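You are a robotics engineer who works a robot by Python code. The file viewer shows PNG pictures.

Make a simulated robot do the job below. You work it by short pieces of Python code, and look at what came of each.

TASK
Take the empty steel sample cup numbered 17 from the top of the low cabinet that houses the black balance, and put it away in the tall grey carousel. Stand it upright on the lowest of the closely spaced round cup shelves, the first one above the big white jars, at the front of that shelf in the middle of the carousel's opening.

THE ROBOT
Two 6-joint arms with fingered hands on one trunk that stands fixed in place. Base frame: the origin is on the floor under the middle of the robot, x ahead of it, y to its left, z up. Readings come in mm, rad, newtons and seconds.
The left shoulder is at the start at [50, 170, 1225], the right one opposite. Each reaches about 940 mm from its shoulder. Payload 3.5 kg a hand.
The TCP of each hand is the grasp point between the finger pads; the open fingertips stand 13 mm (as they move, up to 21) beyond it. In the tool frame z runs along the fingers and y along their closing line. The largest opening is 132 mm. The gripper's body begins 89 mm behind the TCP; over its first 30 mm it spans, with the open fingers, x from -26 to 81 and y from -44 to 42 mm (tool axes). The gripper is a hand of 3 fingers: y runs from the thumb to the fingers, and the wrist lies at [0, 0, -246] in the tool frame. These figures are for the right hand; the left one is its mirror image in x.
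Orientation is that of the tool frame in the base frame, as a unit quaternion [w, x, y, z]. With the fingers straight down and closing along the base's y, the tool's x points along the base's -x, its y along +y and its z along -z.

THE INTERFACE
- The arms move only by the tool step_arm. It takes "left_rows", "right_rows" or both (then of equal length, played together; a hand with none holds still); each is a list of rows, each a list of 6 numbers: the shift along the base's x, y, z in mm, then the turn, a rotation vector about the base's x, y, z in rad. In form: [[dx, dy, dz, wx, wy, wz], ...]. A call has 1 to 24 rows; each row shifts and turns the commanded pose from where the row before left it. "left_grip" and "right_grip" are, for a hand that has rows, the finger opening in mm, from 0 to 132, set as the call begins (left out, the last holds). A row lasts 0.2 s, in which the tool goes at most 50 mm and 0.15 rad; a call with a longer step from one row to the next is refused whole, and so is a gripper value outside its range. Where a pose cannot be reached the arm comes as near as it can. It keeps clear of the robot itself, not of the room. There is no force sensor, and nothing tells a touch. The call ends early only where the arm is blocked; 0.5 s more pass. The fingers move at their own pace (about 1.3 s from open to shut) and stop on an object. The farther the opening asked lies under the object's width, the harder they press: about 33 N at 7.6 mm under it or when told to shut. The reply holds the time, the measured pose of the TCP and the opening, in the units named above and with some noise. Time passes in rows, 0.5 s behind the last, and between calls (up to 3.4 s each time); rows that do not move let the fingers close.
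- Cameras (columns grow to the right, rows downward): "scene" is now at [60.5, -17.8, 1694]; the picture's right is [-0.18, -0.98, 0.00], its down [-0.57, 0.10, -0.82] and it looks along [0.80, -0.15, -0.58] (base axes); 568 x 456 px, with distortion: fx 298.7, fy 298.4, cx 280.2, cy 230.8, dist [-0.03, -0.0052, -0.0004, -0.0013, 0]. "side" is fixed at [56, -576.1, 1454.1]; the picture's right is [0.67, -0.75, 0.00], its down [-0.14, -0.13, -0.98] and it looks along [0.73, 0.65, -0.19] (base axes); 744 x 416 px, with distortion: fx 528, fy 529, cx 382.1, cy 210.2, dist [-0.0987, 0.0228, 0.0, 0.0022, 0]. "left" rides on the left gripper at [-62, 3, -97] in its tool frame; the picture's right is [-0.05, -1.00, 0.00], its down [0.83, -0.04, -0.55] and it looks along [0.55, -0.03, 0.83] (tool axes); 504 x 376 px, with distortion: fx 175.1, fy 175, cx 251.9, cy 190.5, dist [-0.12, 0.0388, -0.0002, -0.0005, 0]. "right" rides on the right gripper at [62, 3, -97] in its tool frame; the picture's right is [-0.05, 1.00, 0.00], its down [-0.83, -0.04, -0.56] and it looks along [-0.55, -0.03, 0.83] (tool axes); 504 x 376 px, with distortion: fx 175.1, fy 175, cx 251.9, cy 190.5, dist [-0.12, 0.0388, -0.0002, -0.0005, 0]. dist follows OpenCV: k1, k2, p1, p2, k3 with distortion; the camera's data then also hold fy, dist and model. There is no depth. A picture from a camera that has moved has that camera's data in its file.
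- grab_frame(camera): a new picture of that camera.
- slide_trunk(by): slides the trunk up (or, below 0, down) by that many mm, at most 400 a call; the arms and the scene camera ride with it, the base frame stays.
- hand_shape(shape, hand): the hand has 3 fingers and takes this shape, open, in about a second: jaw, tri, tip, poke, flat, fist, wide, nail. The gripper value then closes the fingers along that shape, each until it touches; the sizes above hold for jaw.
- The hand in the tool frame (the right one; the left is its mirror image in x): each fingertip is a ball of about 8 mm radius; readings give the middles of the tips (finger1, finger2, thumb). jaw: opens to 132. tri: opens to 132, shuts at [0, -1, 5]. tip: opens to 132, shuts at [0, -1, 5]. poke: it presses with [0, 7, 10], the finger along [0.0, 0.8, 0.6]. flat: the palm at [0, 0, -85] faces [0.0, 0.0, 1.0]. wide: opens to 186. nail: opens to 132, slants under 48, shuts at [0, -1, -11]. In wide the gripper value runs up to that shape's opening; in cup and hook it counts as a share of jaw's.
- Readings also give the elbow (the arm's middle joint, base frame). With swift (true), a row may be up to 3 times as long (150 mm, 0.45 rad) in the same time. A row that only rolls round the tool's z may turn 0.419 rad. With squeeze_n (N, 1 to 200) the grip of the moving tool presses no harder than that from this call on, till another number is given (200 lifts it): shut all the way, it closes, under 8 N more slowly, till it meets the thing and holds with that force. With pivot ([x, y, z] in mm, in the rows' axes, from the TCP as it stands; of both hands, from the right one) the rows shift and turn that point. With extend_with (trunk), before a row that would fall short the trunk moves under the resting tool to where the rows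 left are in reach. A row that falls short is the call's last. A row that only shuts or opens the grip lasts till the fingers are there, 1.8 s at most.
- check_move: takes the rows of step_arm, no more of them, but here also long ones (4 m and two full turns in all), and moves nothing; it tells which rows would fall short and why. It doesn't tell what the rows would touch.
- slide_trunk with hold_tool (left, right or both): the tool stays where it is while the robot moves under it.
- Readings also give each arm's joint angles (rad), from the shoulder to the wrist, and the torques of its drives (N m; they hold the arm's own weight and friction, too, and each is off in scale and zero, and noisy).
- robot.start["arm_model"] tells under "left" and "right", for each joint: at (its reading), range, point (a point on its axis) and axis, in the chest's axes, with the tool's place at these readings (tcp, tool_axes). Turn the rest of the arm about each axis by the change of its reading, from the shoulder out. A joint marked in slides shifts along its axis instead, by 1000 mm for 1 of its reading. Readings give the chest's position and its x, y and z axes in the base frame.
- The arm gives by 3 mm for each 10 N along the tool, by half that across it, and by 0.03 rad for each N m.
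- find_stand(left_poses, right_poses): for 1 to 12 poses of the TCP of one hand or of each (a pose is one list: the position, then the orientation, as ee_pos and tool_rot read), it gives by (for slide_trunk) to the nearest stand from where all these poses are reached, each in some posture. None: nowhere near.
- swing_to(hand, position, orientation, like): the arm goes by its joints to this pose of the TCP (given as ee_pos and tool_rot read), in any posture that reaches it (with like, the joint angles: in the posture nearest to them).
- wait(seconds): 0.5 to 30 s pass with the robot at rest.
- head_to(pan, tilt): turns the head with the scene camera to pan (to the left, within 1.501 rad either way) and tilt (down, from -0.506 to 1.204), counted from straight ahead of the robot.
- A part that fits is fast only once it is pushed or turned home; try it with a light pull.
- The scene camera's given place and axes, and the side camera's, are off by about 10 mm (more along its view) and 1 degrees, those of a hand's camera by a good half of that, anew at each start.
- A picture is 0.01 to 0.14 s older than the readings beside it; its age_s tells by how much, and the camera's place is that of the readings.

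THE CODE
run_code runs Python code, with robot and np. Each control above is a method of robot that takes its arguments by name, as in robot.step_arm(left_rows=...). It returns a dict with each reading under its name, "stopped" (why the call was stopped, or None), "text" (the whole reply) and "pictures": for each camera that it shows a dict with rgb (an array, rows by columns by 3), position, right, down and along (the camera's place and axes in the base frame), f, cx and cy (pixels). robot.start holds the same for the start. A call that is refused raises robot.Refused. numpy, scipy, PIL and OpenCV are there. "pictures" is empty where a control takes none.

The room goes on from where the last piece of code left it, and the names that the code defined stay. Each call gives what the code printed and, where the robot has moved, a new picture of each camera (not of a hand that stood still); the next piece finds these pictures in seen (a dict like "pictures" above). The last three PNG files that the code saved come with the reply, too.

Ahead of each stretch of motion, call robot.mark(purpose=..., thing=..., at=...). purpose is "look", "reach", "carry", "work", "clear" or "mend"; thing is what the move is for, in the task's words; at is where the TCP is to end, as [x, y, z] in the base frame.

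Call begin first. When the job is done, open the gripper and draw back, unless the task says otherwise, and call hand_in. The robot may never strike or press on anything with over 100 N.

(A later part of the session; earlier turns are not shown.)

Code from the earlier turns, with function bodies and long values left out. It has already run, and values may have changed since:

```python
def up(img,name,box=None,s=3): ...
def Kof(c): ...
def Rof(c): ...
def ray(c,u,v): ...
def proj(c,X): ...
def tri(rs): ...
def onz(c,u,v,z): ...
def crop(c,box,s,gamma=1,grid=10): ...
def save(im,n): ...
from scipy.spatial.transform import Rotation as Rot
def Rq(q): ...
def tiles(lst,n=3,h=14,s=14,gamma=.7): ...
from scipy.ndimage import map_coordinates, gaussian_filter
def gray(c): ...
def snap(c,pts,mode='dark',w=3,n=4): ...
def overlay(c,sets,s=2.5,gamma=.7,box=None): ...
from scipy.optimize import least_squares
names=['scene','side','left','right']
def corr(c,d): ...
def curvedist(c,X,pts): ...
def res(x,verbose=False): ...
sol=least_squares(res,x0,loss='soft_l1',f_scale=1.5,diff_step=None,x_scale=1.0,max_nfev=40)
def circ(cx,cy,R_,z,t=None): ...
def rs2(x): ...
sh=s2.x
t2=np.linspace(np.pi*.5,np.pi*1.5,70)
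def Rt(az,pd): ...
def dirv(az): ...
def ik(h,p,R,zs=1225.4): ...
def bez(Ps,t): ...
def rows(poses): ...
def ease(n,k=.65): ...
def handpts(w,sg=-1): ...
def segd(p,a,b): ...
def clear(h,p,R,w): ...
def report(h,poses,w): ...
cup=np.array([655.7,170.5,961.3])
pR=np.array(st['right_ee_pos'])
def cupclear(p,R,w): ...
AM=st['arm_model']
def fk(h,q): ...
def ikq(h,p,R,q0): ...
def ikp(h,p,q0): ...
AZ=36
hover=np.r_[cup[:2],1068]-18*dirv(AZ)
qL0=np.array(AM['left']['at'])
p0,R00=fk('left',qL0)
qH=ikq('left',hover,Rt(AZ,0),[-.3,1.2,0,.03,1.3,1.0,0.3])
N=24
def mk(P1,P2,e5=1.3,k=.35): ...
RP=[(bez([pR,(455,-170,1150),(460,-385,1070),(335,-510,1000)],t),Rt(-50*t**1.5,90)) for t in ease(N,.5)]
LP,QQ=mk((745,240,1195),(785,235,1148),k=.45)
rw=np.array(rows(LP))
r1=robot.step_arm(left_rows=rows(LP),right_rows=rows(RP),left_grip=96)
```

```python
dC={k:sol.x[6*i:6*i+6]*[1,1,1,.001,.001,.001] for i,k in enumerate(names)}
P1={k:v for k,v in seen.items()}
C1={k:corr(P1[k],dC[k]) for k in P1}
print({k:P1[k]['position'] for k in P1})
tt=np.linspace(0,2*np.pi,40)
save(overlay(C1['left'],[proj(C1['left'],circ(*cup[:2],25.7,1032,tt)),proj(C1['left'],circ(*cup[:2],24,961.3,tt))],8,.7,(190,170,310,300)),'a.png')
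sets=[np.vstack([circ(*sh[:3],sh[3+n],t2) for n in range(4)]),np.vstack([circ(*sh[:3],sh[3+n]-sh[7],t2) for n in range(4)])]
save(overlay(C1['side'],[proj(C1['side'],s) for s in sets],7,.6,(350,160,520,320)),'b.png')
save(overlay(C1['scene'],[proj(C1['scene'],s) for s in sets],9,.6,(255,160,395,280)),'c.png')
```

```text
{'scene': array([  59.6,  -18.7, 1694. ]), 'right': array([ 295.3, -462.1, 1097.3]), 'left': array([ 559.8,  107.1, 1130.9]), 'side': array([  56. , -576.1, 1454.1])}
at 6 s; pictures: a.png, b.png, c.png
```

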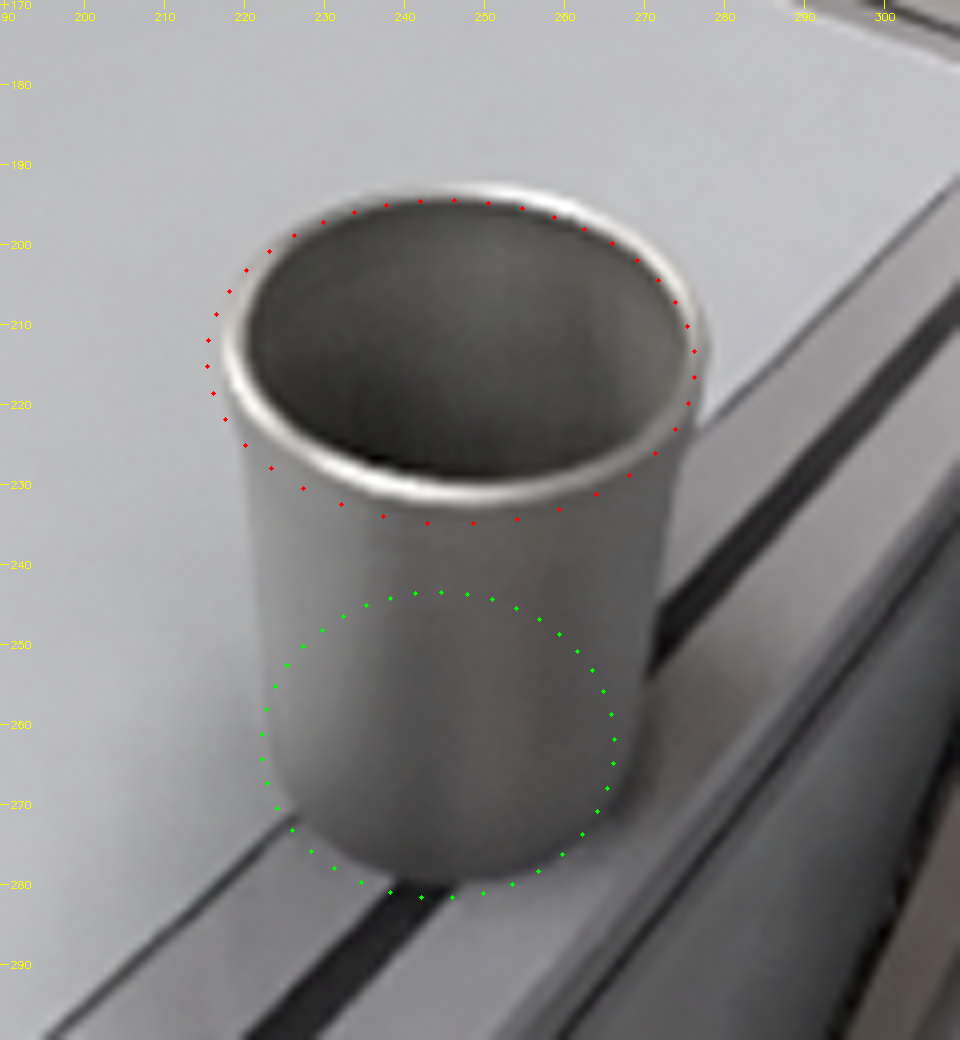

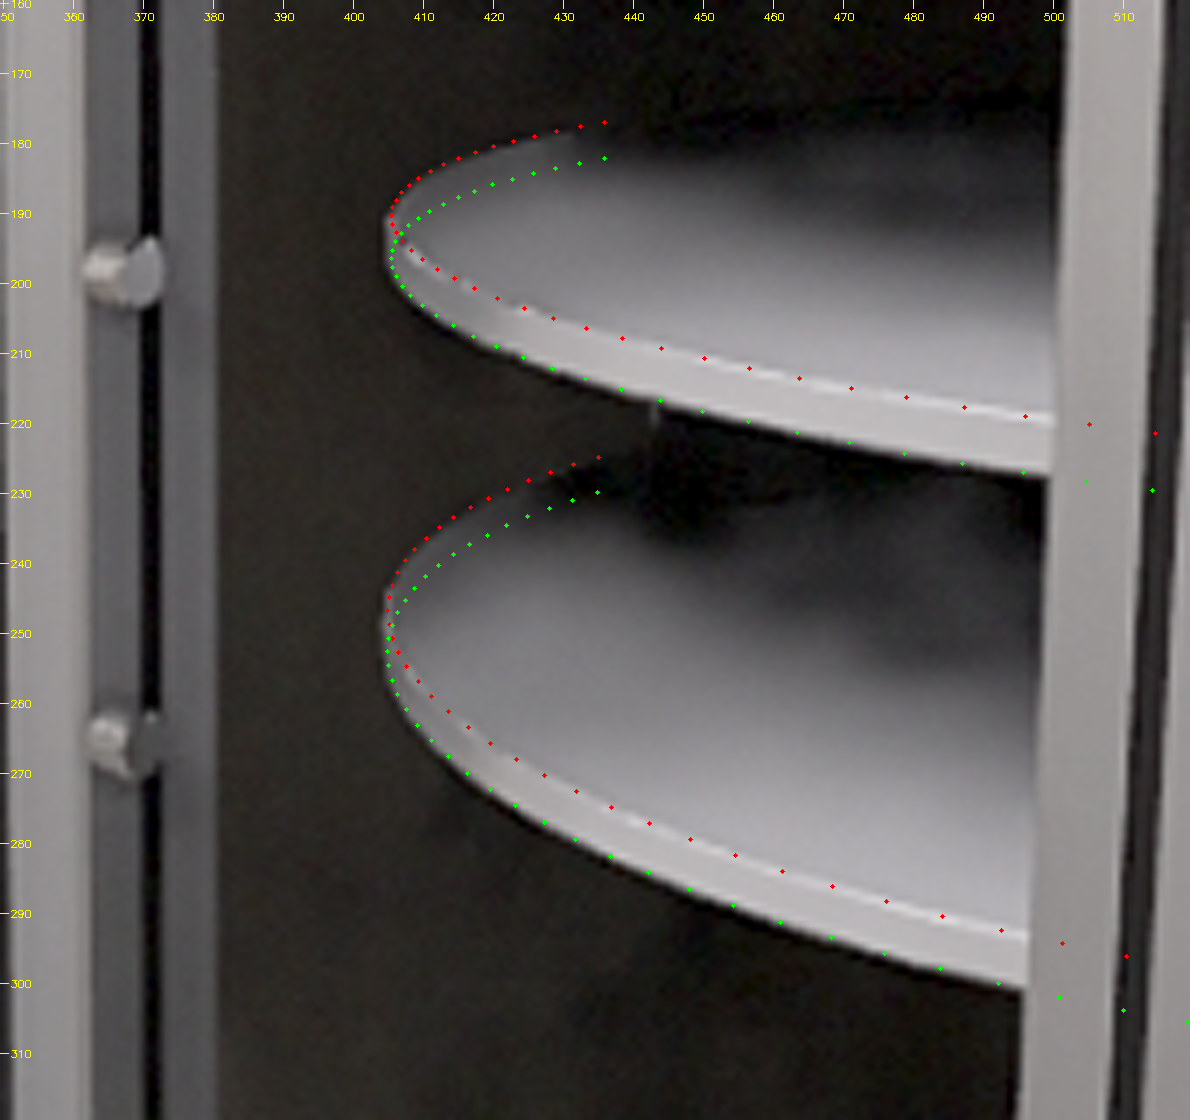

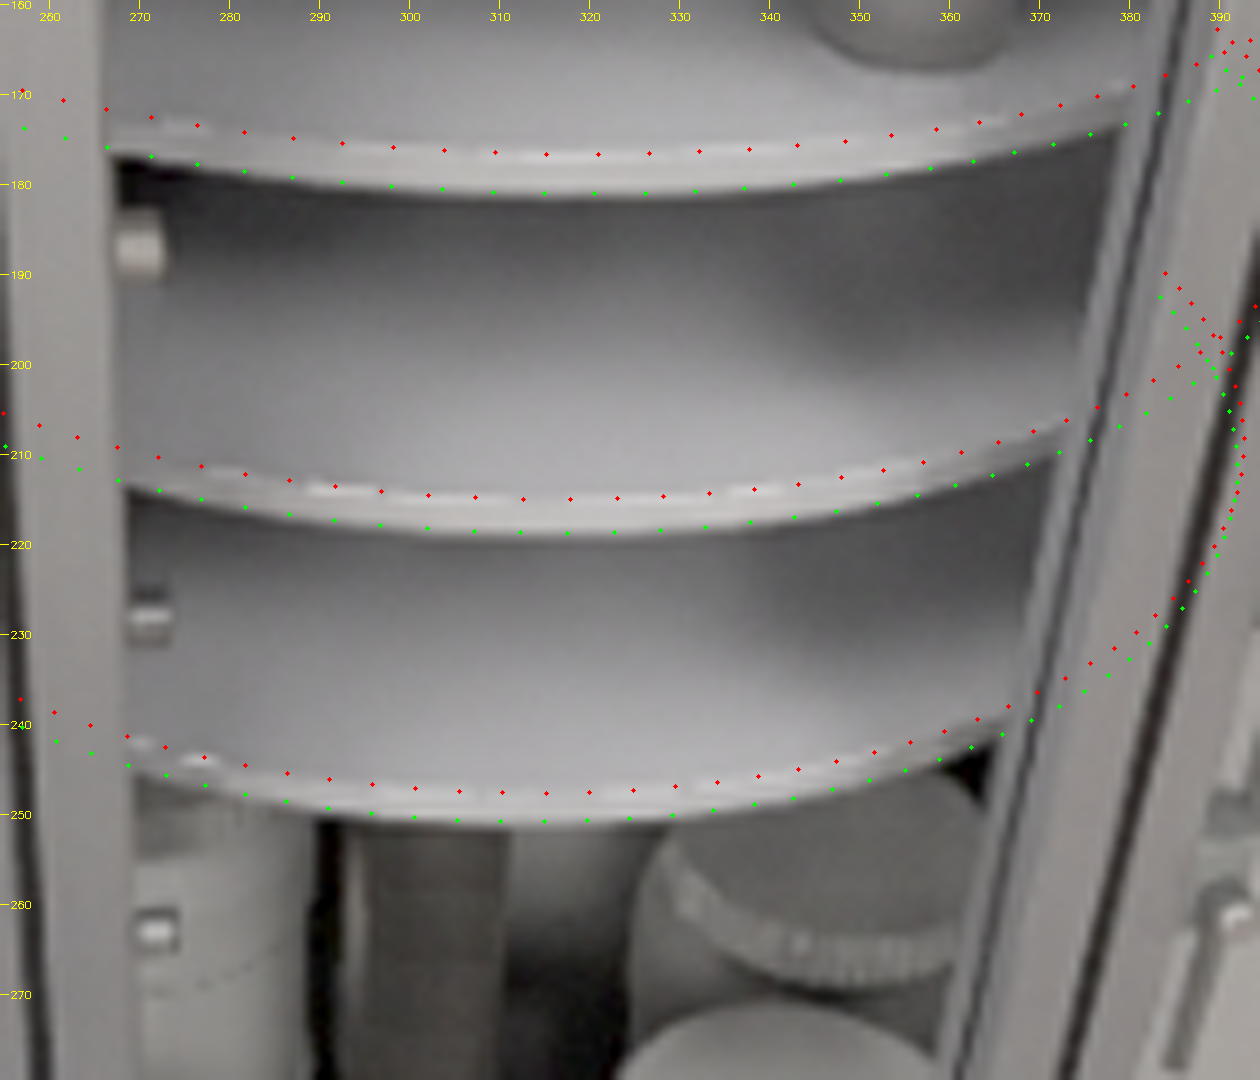

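```python
cup=np.array([657.5,170.5,961.5])
grasp=np.r_[cup[:2],cup[2]+38]+2*dirv(AZ)
pa=np.array(r1['left_ee_pos']);Rg=Rt(AZ,0)
DP=[(bez([pa,(pa+grasp)/2+[0,0,-8],grasp],t),Rg) for t in ease(5,.6)]
robot.mark(purpose="reach",thing="steel sample cup 17",at=[float(a) for a in grasp])
r2=robot.step_arm(left_rows=rows(DP),left_grip=80)
print(r2['left_ee_pos'],r2['left_width'],r2['stopped'],grasp)
if r2['stopped'] is None and np.linalg.norm(np.array(r2['left_ee_pos'])-grasp)<4:
    r3=robot.step_arm(left_rows=[[0]*6],left_grip=0,squeeze_n=20)
    print(r3['text'])
```

```text
[657.1, 171.8, 999.7] 78.3 None [659.12 171.68 999.5 ]
time: 9.4
left_ee_pos: [657.2, 171.6, 999.3]
left_tool_rot: [0.672, -0.219, 0.672, 0.219]
left_width: 42.9
left_shape: jaw
left_fingertips: [[-11.5, 28.6, 5.0], [11.4, 29.5, 4.5], [0.5, -28.4, 3.4]]
left_joint angles: [-0.337, 1.091, 0.0, 0.068, 1.264, 1.044, 0.562]
left_joint torques: [-0.98, 9.72, 0.06, -9.95, -0.76, 0.58, -0.25]
left_elbow: [375.9, 56.3, 1045.9]
right_ee_pos: [334.7, -510.1, 1000.4]
right_tool_rot: [0.0, 0.423, 0.906, 0.001]
right_width: 132.0
right_shape: jaw
right_fingertips: [[12.3, 73.9, 4.5], [-11.8, 73.8, 5.3], [-0.5, -75.3, 3.8]]
right_joint angles: [0.876, 1.621, 0.0, 0.023, 0.002, -1.621, -1.574]
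right_joint torques: [-0.11, 10.47, 0.04, 1.67, 0.06, -0.01, -0.11]
right_elbow: [267.6, -433.0, 1241.3]
left joints allow a turn about the tool's z of: [3.491, -2.443]
trunk travel left (down, up): [-710.0, 0.0]
chest position: [0.7, -0.8, 1225.9]
chest axes: [[1.0, 0.0, -0.0007], [0.0, 1.0, 0.0005], [0.0007, -0.0005, 1.0]]
head pan, tilt: [-0.178, 0.614]
at 9 s; pictures: scene, left, side
```

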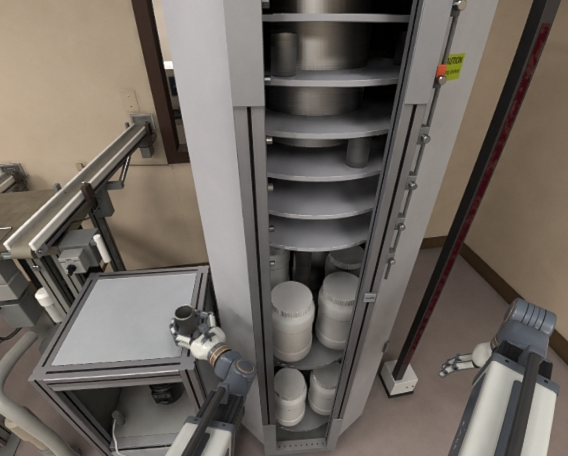

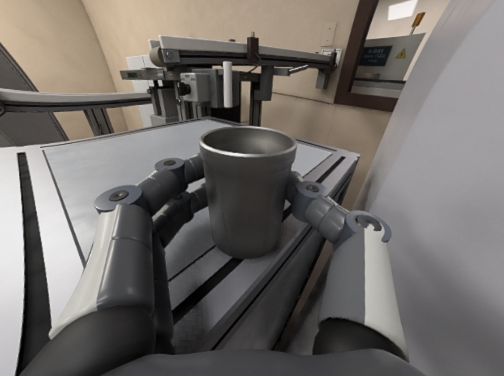

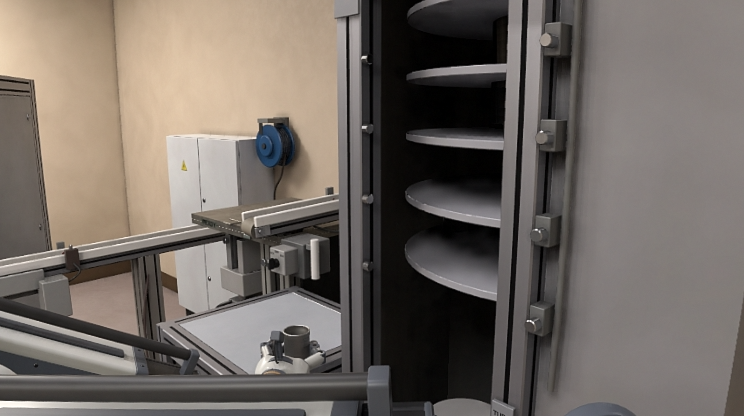

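```python
P2=dict(seen);c=corr(P2['left'],dC['left'])
save(overlay(c,[proj(c,circ(*cup[:2],25.7,1032.5,tt)),proj(c,circ(*cup[:2],23.5,961.5,tt))],6,.7,(150,110,350,280)),'a.png')
pg=np.array(r3['left_ee_pos'])
AZ2=-5;ZI=1214+38+8
front=np.array([596,-183,ZI])
CP=[(bez([pg,pg+[0,0,75],(490,115,1040),(450,-20,1090),(500,-180,1262),front],t),Rt(bez([[AZ],[AZ+2],[62],[50],[8],[AZ2]],t)[0],0)) for t in ease(24,.5)]
report('left',CP,48)
print(robot.check_move(left_rows=rows(CP))['text'])
```

```text
0 [657.2 171.6 999.3] W [457.86  26.77 999.3 ] 487 [-19.38 -27.64  59.78 107.76] [ 64.11 971.3 ] 
1 [ 656.48  171.35 1006.73] W [ 457.91   25.46 1006.73] 484 [-19.54 -26.84  59.93 107.03] [ 64.07 978.73] (7, np.float64(0.005))
2 [ 654.27  170.51 1013.71] W [ 456.98   22.89 1013.71] 481 [-19.9  -26.1   60.46 106.11] [ 64.24 985.71] (7, np.float64(0.009))
3 [ 650.22  168.86 1020.52] W [ 454.86   18.71 1020.52] 478 [-20.52 -25.39  61.45 104.96] [ 64.58 992.52] (8, np.float64(0.013))
4 [ 643.83  166.02 1027.25] W [ 451.17   12.41 1027.25] 474 [-21.48 -24.72  63.02 103.55] [ 65.05 999.25] (10, np.float64(0.018))
5 [ 634.51  161.44 1033.87] W [ 445.46    3.4  1033.87] 469 [-22.88 -24.08  65.31 101.86] [  64.52 1005.87] (12, np.float64(0.023))
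6 [ 621.86  154.41 1040.36] W [ 437.29   -8.83 1040.36] 464 [-24.82 -23.48  68.38  99.91] [  63.33 1012.36] (16, np.float64(0.028))
7 [ 605.85  144.15 1046.87] W [ 426.31  -24.61 1046.87] 459 [-27.38 -22.88  72.19  97.79] [  64.9  1018.87] (20, np.float64(0.03))
8 [ 587.04  129.9  1053.79] W [ 412.36  -43.88 1053.79] 454 [-30.59 -22.21  76.55  95.61] [  62.53 1025.79] (25, np.float64(0.028))
9 [ 566.63  111.1  1061.84] W [ 395.53  -66.22 1061.84] 449 [-34.4  -21.37  81.09  93.52] [  57.57 1033.84] (29, np.float64(0.02))
10 [ 546.33   87.53 1071.94] W [ 376.22  -90.73 1071.94] 444 [-38.68 -20.2   85.33  91.72] [  51.05 1043.94] (33, np.float64(0.006))
11 [ 528.1    59.52 1084.92] W [ 355.26 -116.09 1084.92] 441 [-43.2  -18.58  88.73  90.43] [  55.   1056.92] (36, np.float64(0.015))
12 [ 513.73   28.02 1101.28] W [ 333.98 -140.52 1101.28] 438 [-47.62 -16.45  90.74  89.78] [  45.63 1073.28] (38, np.float64(0.04))
13 [ 504.47   -5.51 1120.84] W [ 314.17 -162.04 1120.84] 437 [-51.56 -13.85  90.97  89.76] [  45.46 1092.84] (40, np.float64(0.065))
14 [ 500.83  -39.21 1142.77] W [ 297.85 -178.89 1142.77] 436 [-54.68 -10.94  89.22  90.15] [  47.07 1114.77] (40, np.float64(0.086))
15 [ 502.57  -71.19 1165.63] W [ 286.74 -190.07 1165.63] 435 [-56.74  -7.9   85.63  90.61] [  59.14 1137.63] (39, np.float64(0.099))
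16 [ 508.79  -99.84 1187.79] W [ 281.75 -195.58 1187.79] 434 [-57.7   -4.97  80.6   90.83] [  77.81 1159.79] (37, np.float64(0.104))
17 [ 518.26 -124.03 1207.73] W [ 282.71 -196.34 1207.73] 434 [-57.64  -2.33  74.72  90.64] [  64.69 1179.73] (33, np.float64(0.101))
18 [ 529.66 -143.32 1224.44] W [ 288.47 -193.73 1224.44] 435 [-56.82  -0.13  68.62  90.05] [  58.85 1196.44] (28, np.float64(0.092))
19 [ 541.82 -157.84 1237.48] W [ 297.42 -189.13 1237.48] 436 [-55.5    1.59  62.81  89.18] [  59.62 1209.48] (23, np.float64(0.079))
20 [ 553.88 -168.17 1246.97] W [ 307.97 -183.64 1246.97] 438 [-53.95   2.82  57.6   88.21] [  64.18 1218.97] (19, np.float64(0.065))
21 [ 565.32 -175.13 1253.39] W [ 318.94 -177.93 1253.39] 440 [-52.36   3.65  53.1   87.26] [  69.82 1225.39] (15, np.float64(0.051))
22 [ 576.01 -179.52 1257.37] W [ 329.71 -172.35 1257.37] 443 [-50.81   4.14  49.27  86.43] [  73.71 1229.37] (12, np.float64(0.04))
23 [ 586.09 -182.   1259.47] W [ 340.16 -166.93 1259.47] 446 [-49.32   4.38  45.98  85.75] [  70.32 1231.47] (11, np.float64(0.032))
24 [ 596. -183. 1260.] W [ 350.54 -161.52 1260.  ] 448 [-47.86   4.43  43.05  85.25] [  67.74 1232.  ] (10, np.float64(0.026))
every row is in reach
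left fingertips at the last pose, as now bent (base frame): [[604.0, -155.0, 1272.0], [604.0, -155.0, 1248.0], [597.0, -213.0, 1260.0]]
at 9 s; pictures: scene, side, a.png
```

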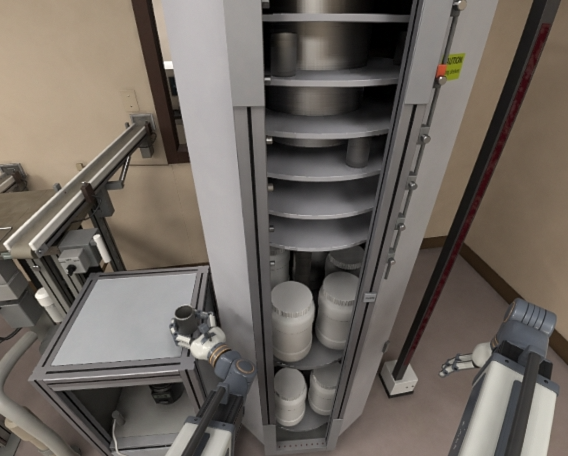

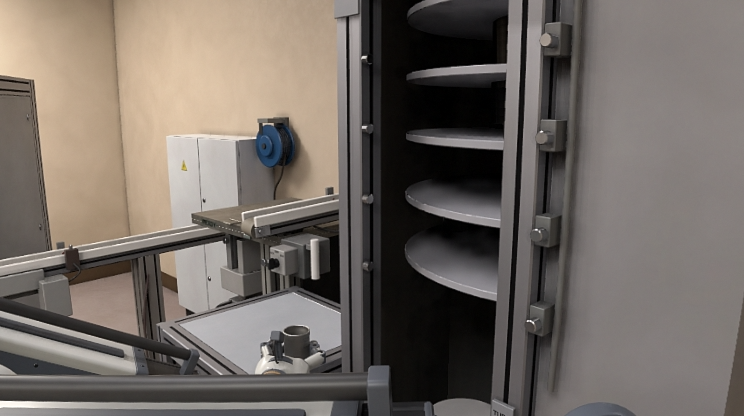

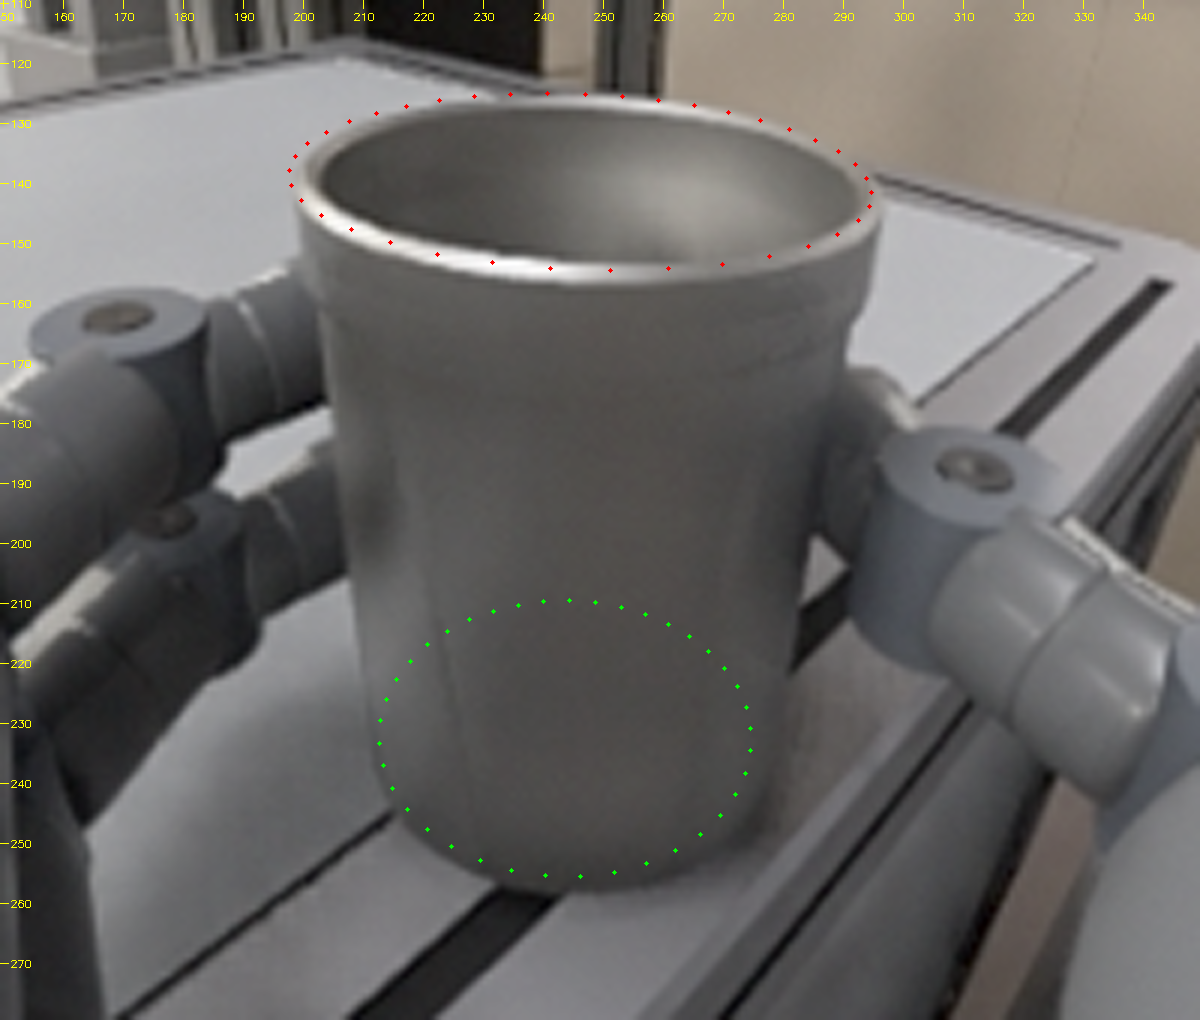

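```python
robot.mark(purpose="carry",thing="steel sample cup 17",at=[float(a) for a in front])
r4=robot.step_arm(left_rows=rows(CP))
print(r4['text'],r4['stopped'])
print(front,Rot.from_matrix(Rq(r4['left_tool_rot'])@Rt(AZ2,0).T).as_rotvec()*1000)
```

```text
time: 14.6
left_ee_pos: [598.9, -182.7, 1259.8]
left_tool_rot: [0.707, 0.032, 0.705, -0.032]
left_width: 41.3
left_shape: jaw
left_fingertips: [[-11.7, 28.0, 4.5], [12.4, 28.3, 5.0], [0.5, -28.4, 3.4]]
left_joint angles: [-0.833, 1.649, 0.0, 0.028, 1.649, 0.747, -0.112]
left_joint torques: [-1.25, 10.75, 0.05, 3.37, -1.1, -0.06, -0.21]
left_elbow: [281.8, -87.3, 1250.8]
right_ee_pos: [334.8, -510.4, 1000.2]
right_tool_rot: [0.0, 0.423, 0.906, 0.001]
right_width: 132.0
right_shape: jaw
right_fingertips: [[12.3, 73.9, 4.5], [-11.8, 73.8, 5.3], [-0.5, -75.3, 3.8]]
right_joint angles: [0.876, 1.621, 0.0, 0.023, 0.002, -1.621, -1.574]
right_joint torques: [-0.19, 10.38, -0.03, 1.82, 0.06, 0.02, -0.12]
right_elbow: [267.6, -433.0, 1241.3]
left joints allow a turn about the tool's z of: [2.793, -3.142]
trunk travel left (down, up): [-710.0, 0.0]
chest position: [0.8, -1.1, 1225.9]
chest axes: [[1.0, 0.0, -0.0007], [0.0, 1.0, 0.0008], [0.0007, -0.0008, 1.0]]
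head pan, tilt: [-0.178, 0.614] None
[ 596 -183 1260] [-0.12 -2.83 -3.32]
at 15 s; pictures: scene, left, side
```

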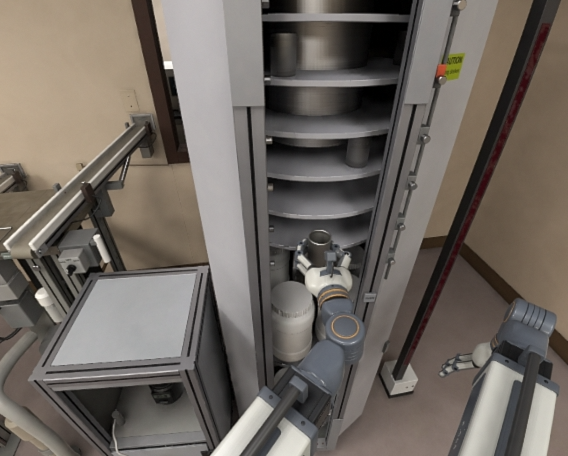

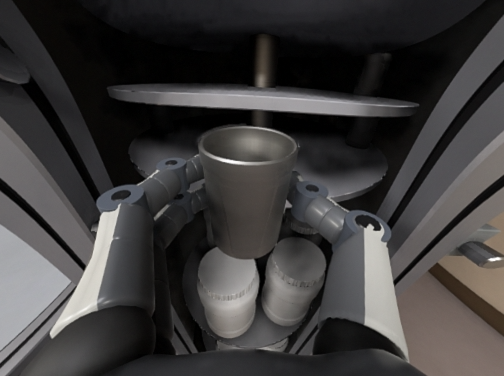

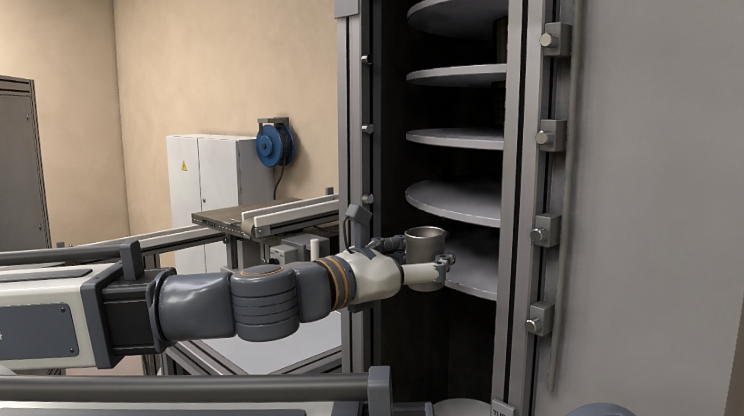

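```python
P4=dict(seen);C4={k:corr(P4[k],dC[k]) for k in('scene','side','left')}
pf=np.array(r4['left_ee_pos']);cc=pf[:2]-2*dirv(AZ2)[:2]
top=circ(*cc,25.7,pf[2]+33,tt);bot=circ(*cc,23.5,pf[2]-38,tt)
t3=np.linspace(np.pi*.5,np.pi*1.5,120)
sets=[top,bot,np.vstack([circ(*sh[:3],sh[3+n],t3) for n in range(2)]),np.vstack([circ(*sh[:3],sh[3+n]-sh[7],t3) for n in range(2)])]
save(overlay(C4['side'],[proj(C4['side'],s) for s in sets],9,.6,(380,195,505,310)),'a.png')
save(overlay(C4['left'],[proj(C4['left'],s) for s in sets],4.5,.55,(95,70,425,275)),'b.png')
save(overlay(C4['scene'],[proj(C4['scene'],s) for s in sets],12,.7,(280,205,360,285)),'c.png')
```

```text
at 15 s; pictures: a.png, b.png, c.png
```

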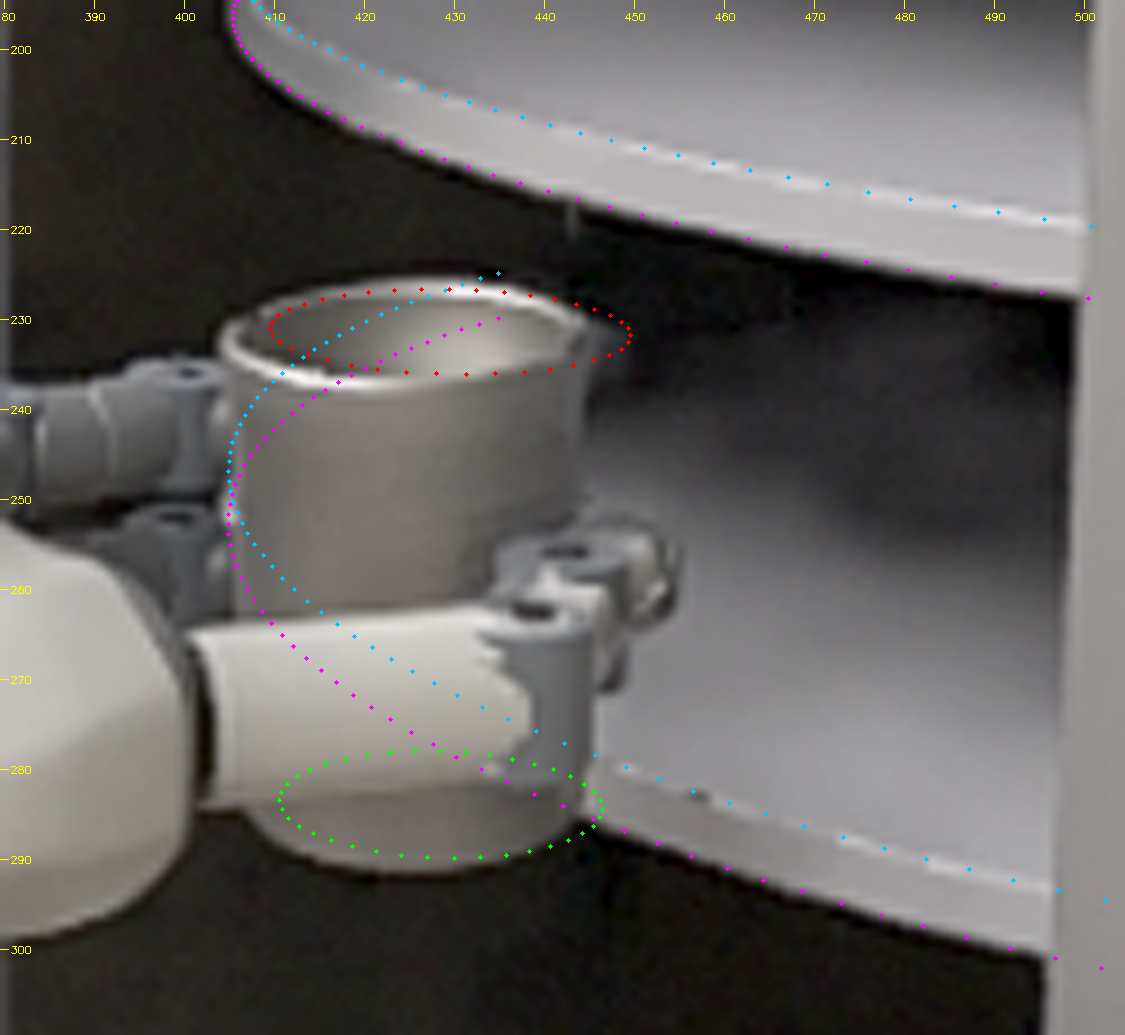

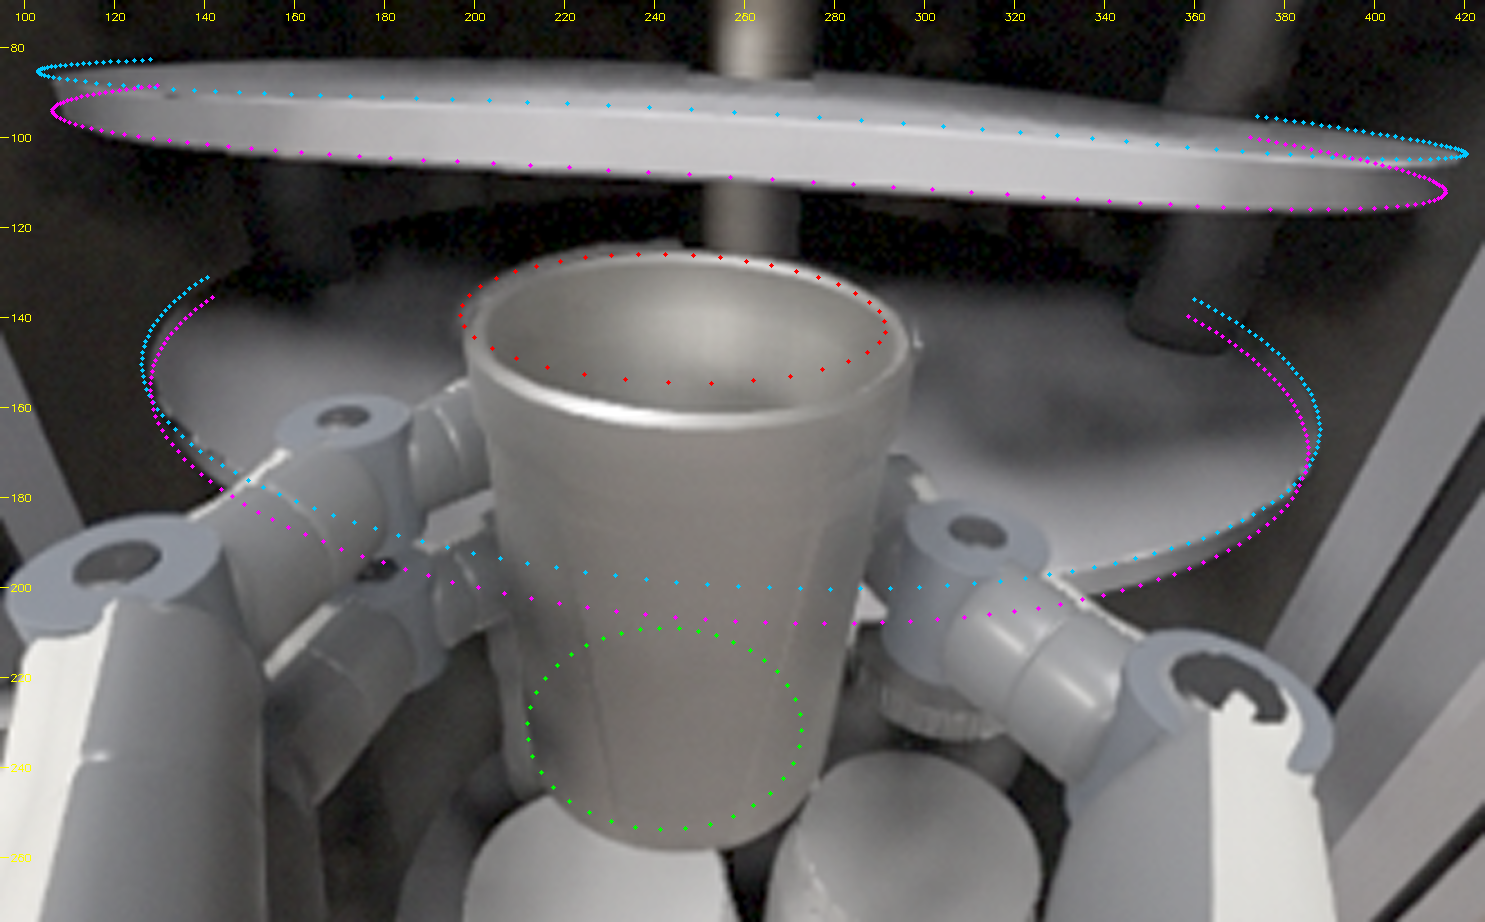

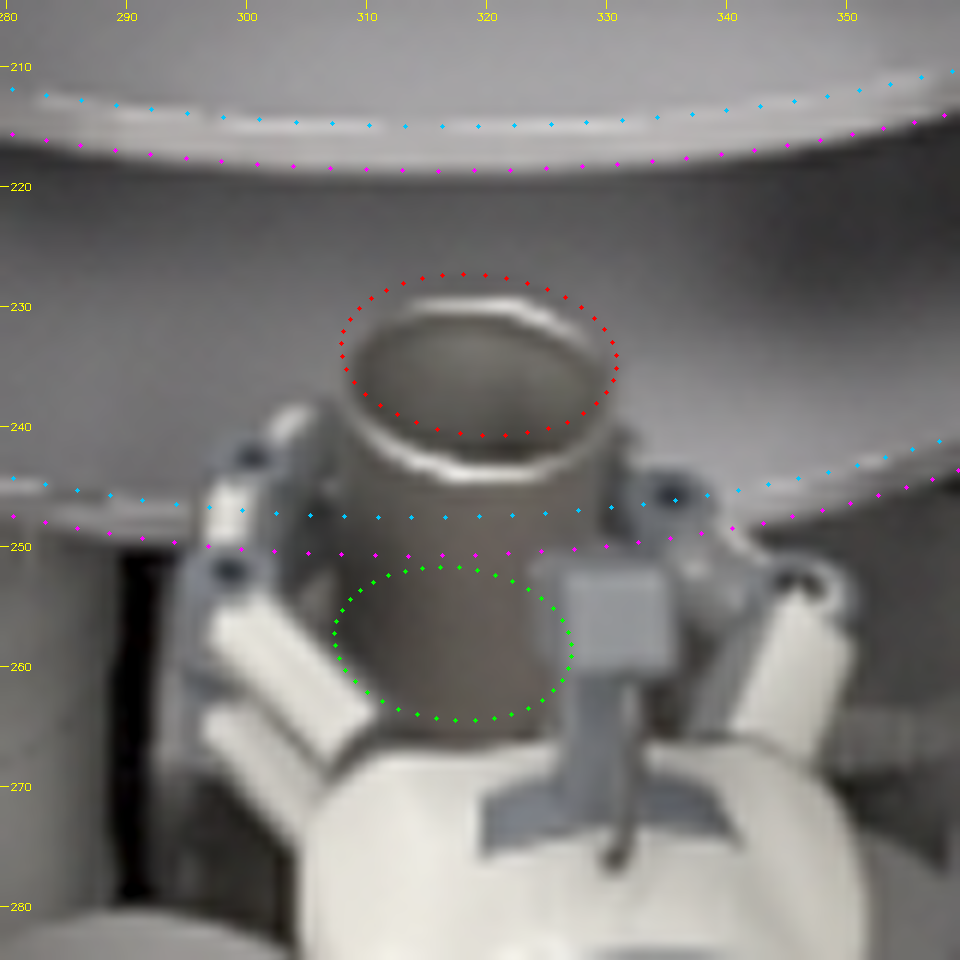

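```python
g5=robot.grab_frame(camera='left');print(g5.keys())
L5=g5['pictures']['left']
def rimpts(c,cen,a,b,rot=0.04,n=36):
    g=gray(c);out=[]
    from scipy.ndimage import gaussian_filter1d as g1
    for t in np.linspace(0,2*np.pi,n,endpoint=False):
        M=np.array([[np.cos(rot),-np.sin(rot)],[np.sin(rot),np.cos(rot)]])
        p=np.array(cen)+M@[a*np.cos(t),b*np.sin(t)];nn=M@[b*np.cos(t),a*np.sin(t)];nn/=np.linalg.norm(nn)
        o=np.arange(-4,3,.1);pr=map_coordinates(g,[p[1]+o*nn[1],p[0]+o*nn[0]],order=3)
        d=g1(pr,5,order=1);i=np.argmax(d)
        if d[i]>.9 and 3<i<len(o)-4: out.append(p+o[i]*nn)
    return np.array(out)
rp2=rimpts(P2['left'],(247.5,140.5),45,12.5);rp4=rimpts(P4['left'],(248,144.5),46,16);rp5=rimpts(L5,(248,144.5),46,16)
ims=[overlay(c,[p],5,.6,(185,115,315,275)) for c,p in((P2['left'],rp2),(P4['left'],rp4),(L5,rp5))]
save(np.hstack(ims),'a.png')
def c3(cen,ax,r,t):
    ax=ax/np.linalg.norm(ax);u=np.cross(ax,[0,1,0]);u/=np.linalg.norm(u);v=np.cross(ax,u)
    return cen+r*(np.outer(np.cos(t),u)+np.outer(np.sin(t),v))
tf=np.linspace(0,2*np.pi,400)
def fitrim(c,pts,x0,r):
    s=least_squares(lambda x:curvedist(c,c3(x[:3],np.array([x[3],x[4],100.]),r,tf),pts),np.r_[x0,0,0],loss='soft_l1',f_scale=.3);return s.x,np.std(s.fun)
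for r_ in(23,23.5,24):
  print('r',r_)
  for nm,c,pts,rr in(('grasp',P2['left'],rp2,r3),('now',P4['left'],rp4,r4),('fresh',L5,rp5,r4)):
    p=np.array(rr['left_ee_pos']);R=Rq(rr['left_tool_rot'])
    x,e=fitrim(corr(c,dC['left']),pts,p+[0,0,33],r_);ax=np.r_[x[3:],100];ax/=np.linalg.norm(ax)
    print(nm,x[:3],'tool',R.T@(x[:3]-p),'axis deg',np.degrees(R.T@ax)[1:],round(e,2))
```

```text
dict_keys(['stopped', 'text', 'taken', 'pictures'])
r 23
grasp [ 653.24  166.54 1033.69] tool [-34.39  -1.75  -6.18] axis deg [-0.32  1.23] 0.57
now [ 588.07 -183.92 1293.43] tool [-33.66  -2.19 -10.58] axis deg [ 0.34 -2.52] 0.18
fresh [ 588.11 -183.93 1293.42] tool [-33.65  -2.2  -10.54] axis deg [ 0.31 -2.57] 0.18
r 23.5
grasp [ 654.78  167.68 1033.11] tool [-33.81  -1.74  -4.26] axis deg [-0.32  1.23] 0.57
now [ 589.97 -184.09 1292.83] tool [-33.05  -2.18  -8.68] axis deg [ 0.34 -2.52] 0.18
fresh [ 590.01 -184.1  1292.82] tool [-33.04  -2.19  -8.64] axis deg [ 0.31 -2.57] 0.18
r 24
grasp [ 656.32  168.82 1032.54] tool [-33.24  -1.73  -2.35] axis deg [-0.32  1.23] 0.57
now [ 591.86 -184.25 1292.22] tool [-32.44  -2.18  -6.78] axis deg [ 0.34 -2.52] 0.18
fresh [ 591.91 -184.26 1292.21] tool [-32.43  -2.18  -6.73] axis deg [ 0.31 -2.57] 0.18
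at 15 s; pictures: a.png
```

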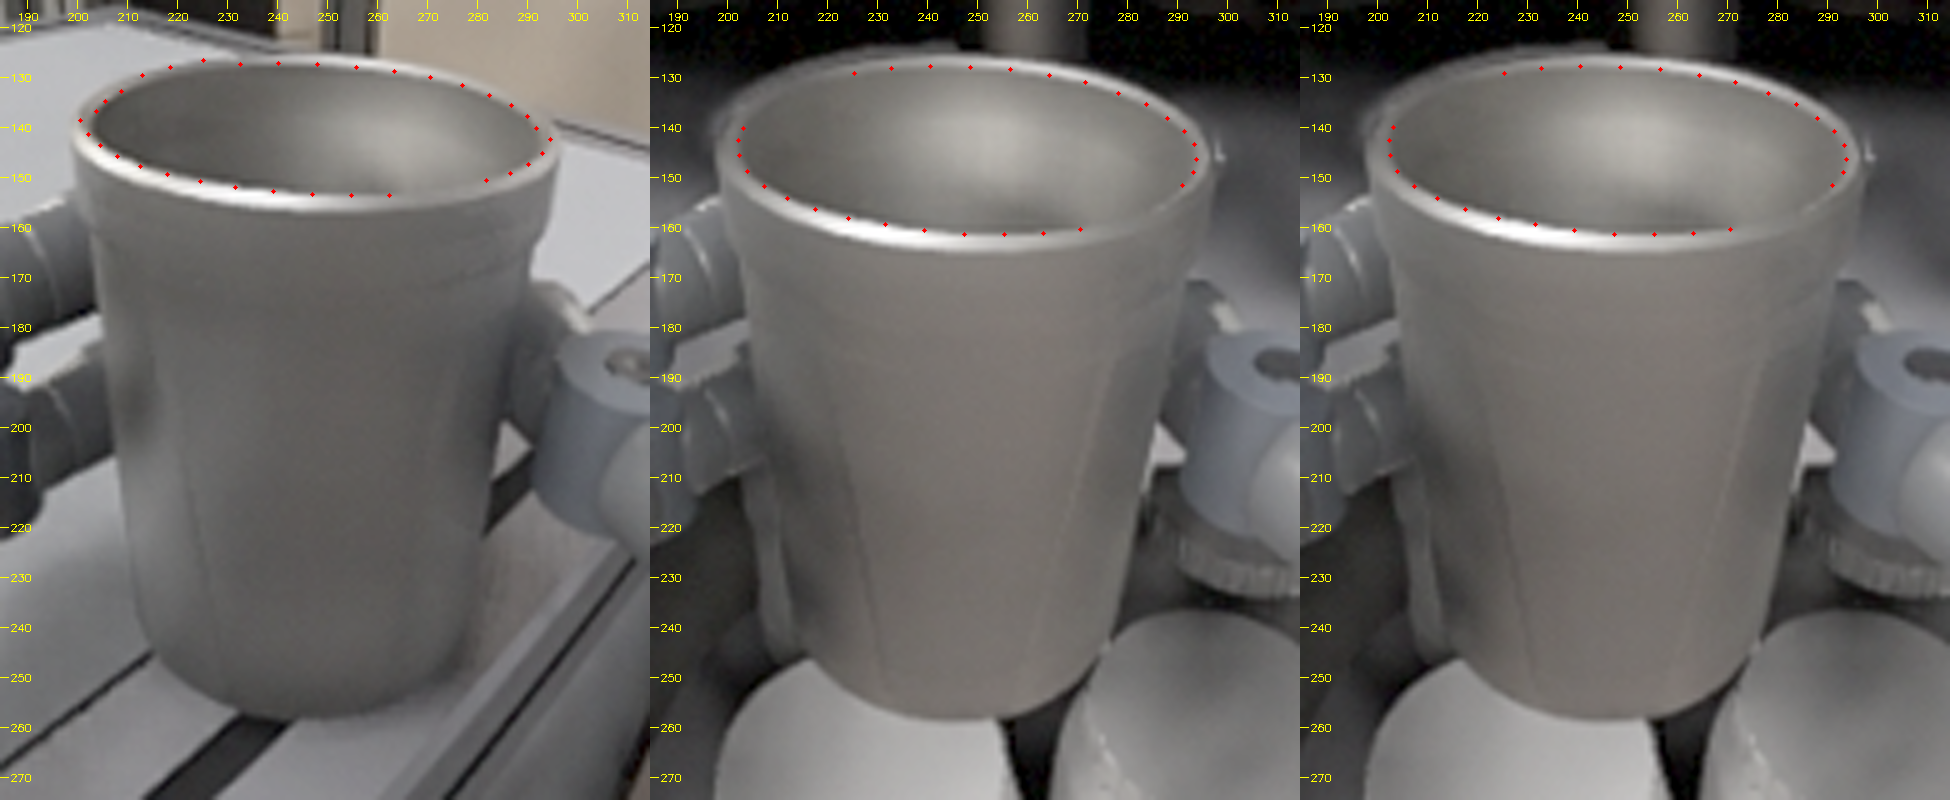

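```python
PD=3.1
tgt=np.array([697.5,-195,1259.6]);down=np.array([697.5,-195,1251.2])
IP=[(pf+(tgt-pf)*t,Rt(AZ2,PD*min(1,t/.2))) for t in ease(8,.8)]
IP+=[(tgt+(down-tgt)*t,Rt(AZ2,PD)) for t in(.45,.8,1)]
print(np.array(rows(IP)))
ck=robot.check_move(left_rows=rows(IP));print(ck['text'])
if 'every row is in reach' in ck['text']:
    robot.mark(purpose="carry",thing="steel sample cup 17",at=[float(a) for a in down])
    r6=robot.step_arm(left_rows=rows(IP));print(r6['text'],r6['stopped'])
```

```text
[[ 3.45 -0.43 -0.01  0.    0.01 -0.  ]
 [ 8.65 -1.08 -0.02  0.    0.02 -0.  ]
 [16.   -2.   -0.03  0.    0.02  0.  ]
 [21.2  -2.64 -0.04  0.    0.    0.  ]
 [21.2  -2.64 -0.04  0.    0.    0.  ]
 [16.   -2.   -0.03  0.    0.    0.  ]
 [ 8.65 -1.08 -0.02  0.    0.    0.  ]
 [ 3.45 -0.43 -0.01  0.    0.    0.  ]
 [ 0.    0.   -3.78  0.    0.    0.  ]
 [ 0.    0.   -2.94  0.    0.    0.  ]
 [ 0.    0.   -1.68  0.    0.    0.  ]]
every row is in reach
left fingertips at the last pose, as now bent (base frame): [[703.0, -168.0, 1263.0], [702.0, -168.0, 1239.0], [695.0, -225.0, 1251.0]]
time: 17.0
left_ee_pos: [694.2, -195.2, 1252.6]
left_tool_rot: [0.687, 0.033, 0.725, -0.029]
left_width: 41.3
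left_shape: jaw
left_fingertips: [[-11.7, 28.0, 4.5], [12.4, 28.3, 5.0], [0.5, -28.4, 3.4]]
left_joint angles: [-0.71, 1.649, 0.0, 0.108, 1.768, 0.635, -0.209]
left_joint torques: [-1.05, 13.13, 0.11, 3.72, -0.89, -0.14, -0.27]
left_elbow: [372.4, -110.3, 1257.8]
right_ee_pos: [334.8, -510.5, 1000.2]
right_tool_rot: [0.0, 0.423, 0.906, 0.001]
right_width: 132.0
right_shape: jaw
right_fingertips: [[12.3, 73.9, 4.5], [-11.8, 73.8, 5.3], [-0.5, -75.3, 3.8]]
right_joint angles: [0.876, 1.621, 0.0, 0.023, 0.002, -1.621, -1.574]
right_joint torques: [-0.15, 10.49, 0.12, 1.48, 0.09, 0.02, -0.14]
right_elbow: [267.6, -433.0, 1241.3]
left joints allow a turn about the tool's z of: [2.793, -3.142]
trunk travel left (down, up): [-710.0, 0.0]
chest position: [0.8, -1.2, 1225.9]
chest axes: [[1.0, 0.0, -0.0007], [0.0, 1.0, 0.0009], [0.0007, -0.0009, 1.0]]
head pan, tilt: [-0.178, 0.614] None
at 17 s; pictures: scene, left, side
```

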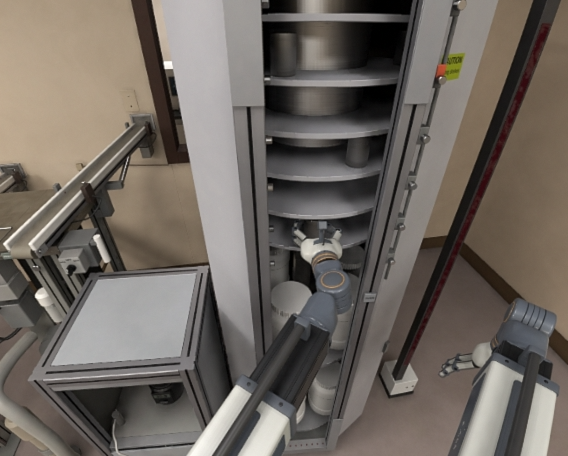

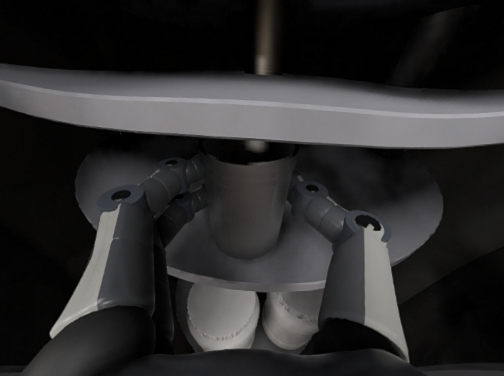

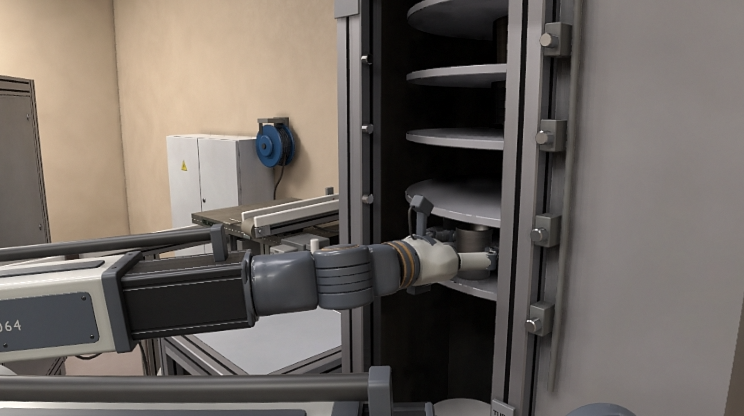

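```python
P6=dict(seen);C6={k:corr(P6[k],dC[k]) for k in('scene','side','left')}
p6=np.array(r6['left_ee_pos']);cc=p6[:2]-6.8*dirv(AZ2)[:2]
sets=[circ(*cc,23.5,1214,tt),np.vstack([circ(*sh[:3],sh[3+n],t3) for n in range(2)]),np.vstack([circ(*sh[:3],sh[3+n]-sh[7],t3) for n in range(2)])]
save(np.hstack([overlay(C6['side'],[proj(C6['side'],s) for s in sets],10,.55,(440,210,505,305)),crop(C6['side'],(440,210,505,305),10,.55)]),'a.png')
save(overlay(C6['left'],[proj(C6['left'],s) for s in sets],6,.5,(150,125,350,305)),'b.png')
save(np.hstack([crop(P4['left'],(195,200,300,280),7,.6),crop(P6['left'],(195,200,300,280),7,.45)]),'c.png')
print(Rot.from_matrix(Rq(r6['left_tool_rot'])@Rt(AZ2,PD).T).as_rotvec()*1000)
```

```text
[ 3.27 -0.44 -0.58]
at 17 s; pictures: a.png, b.png, c.png
```

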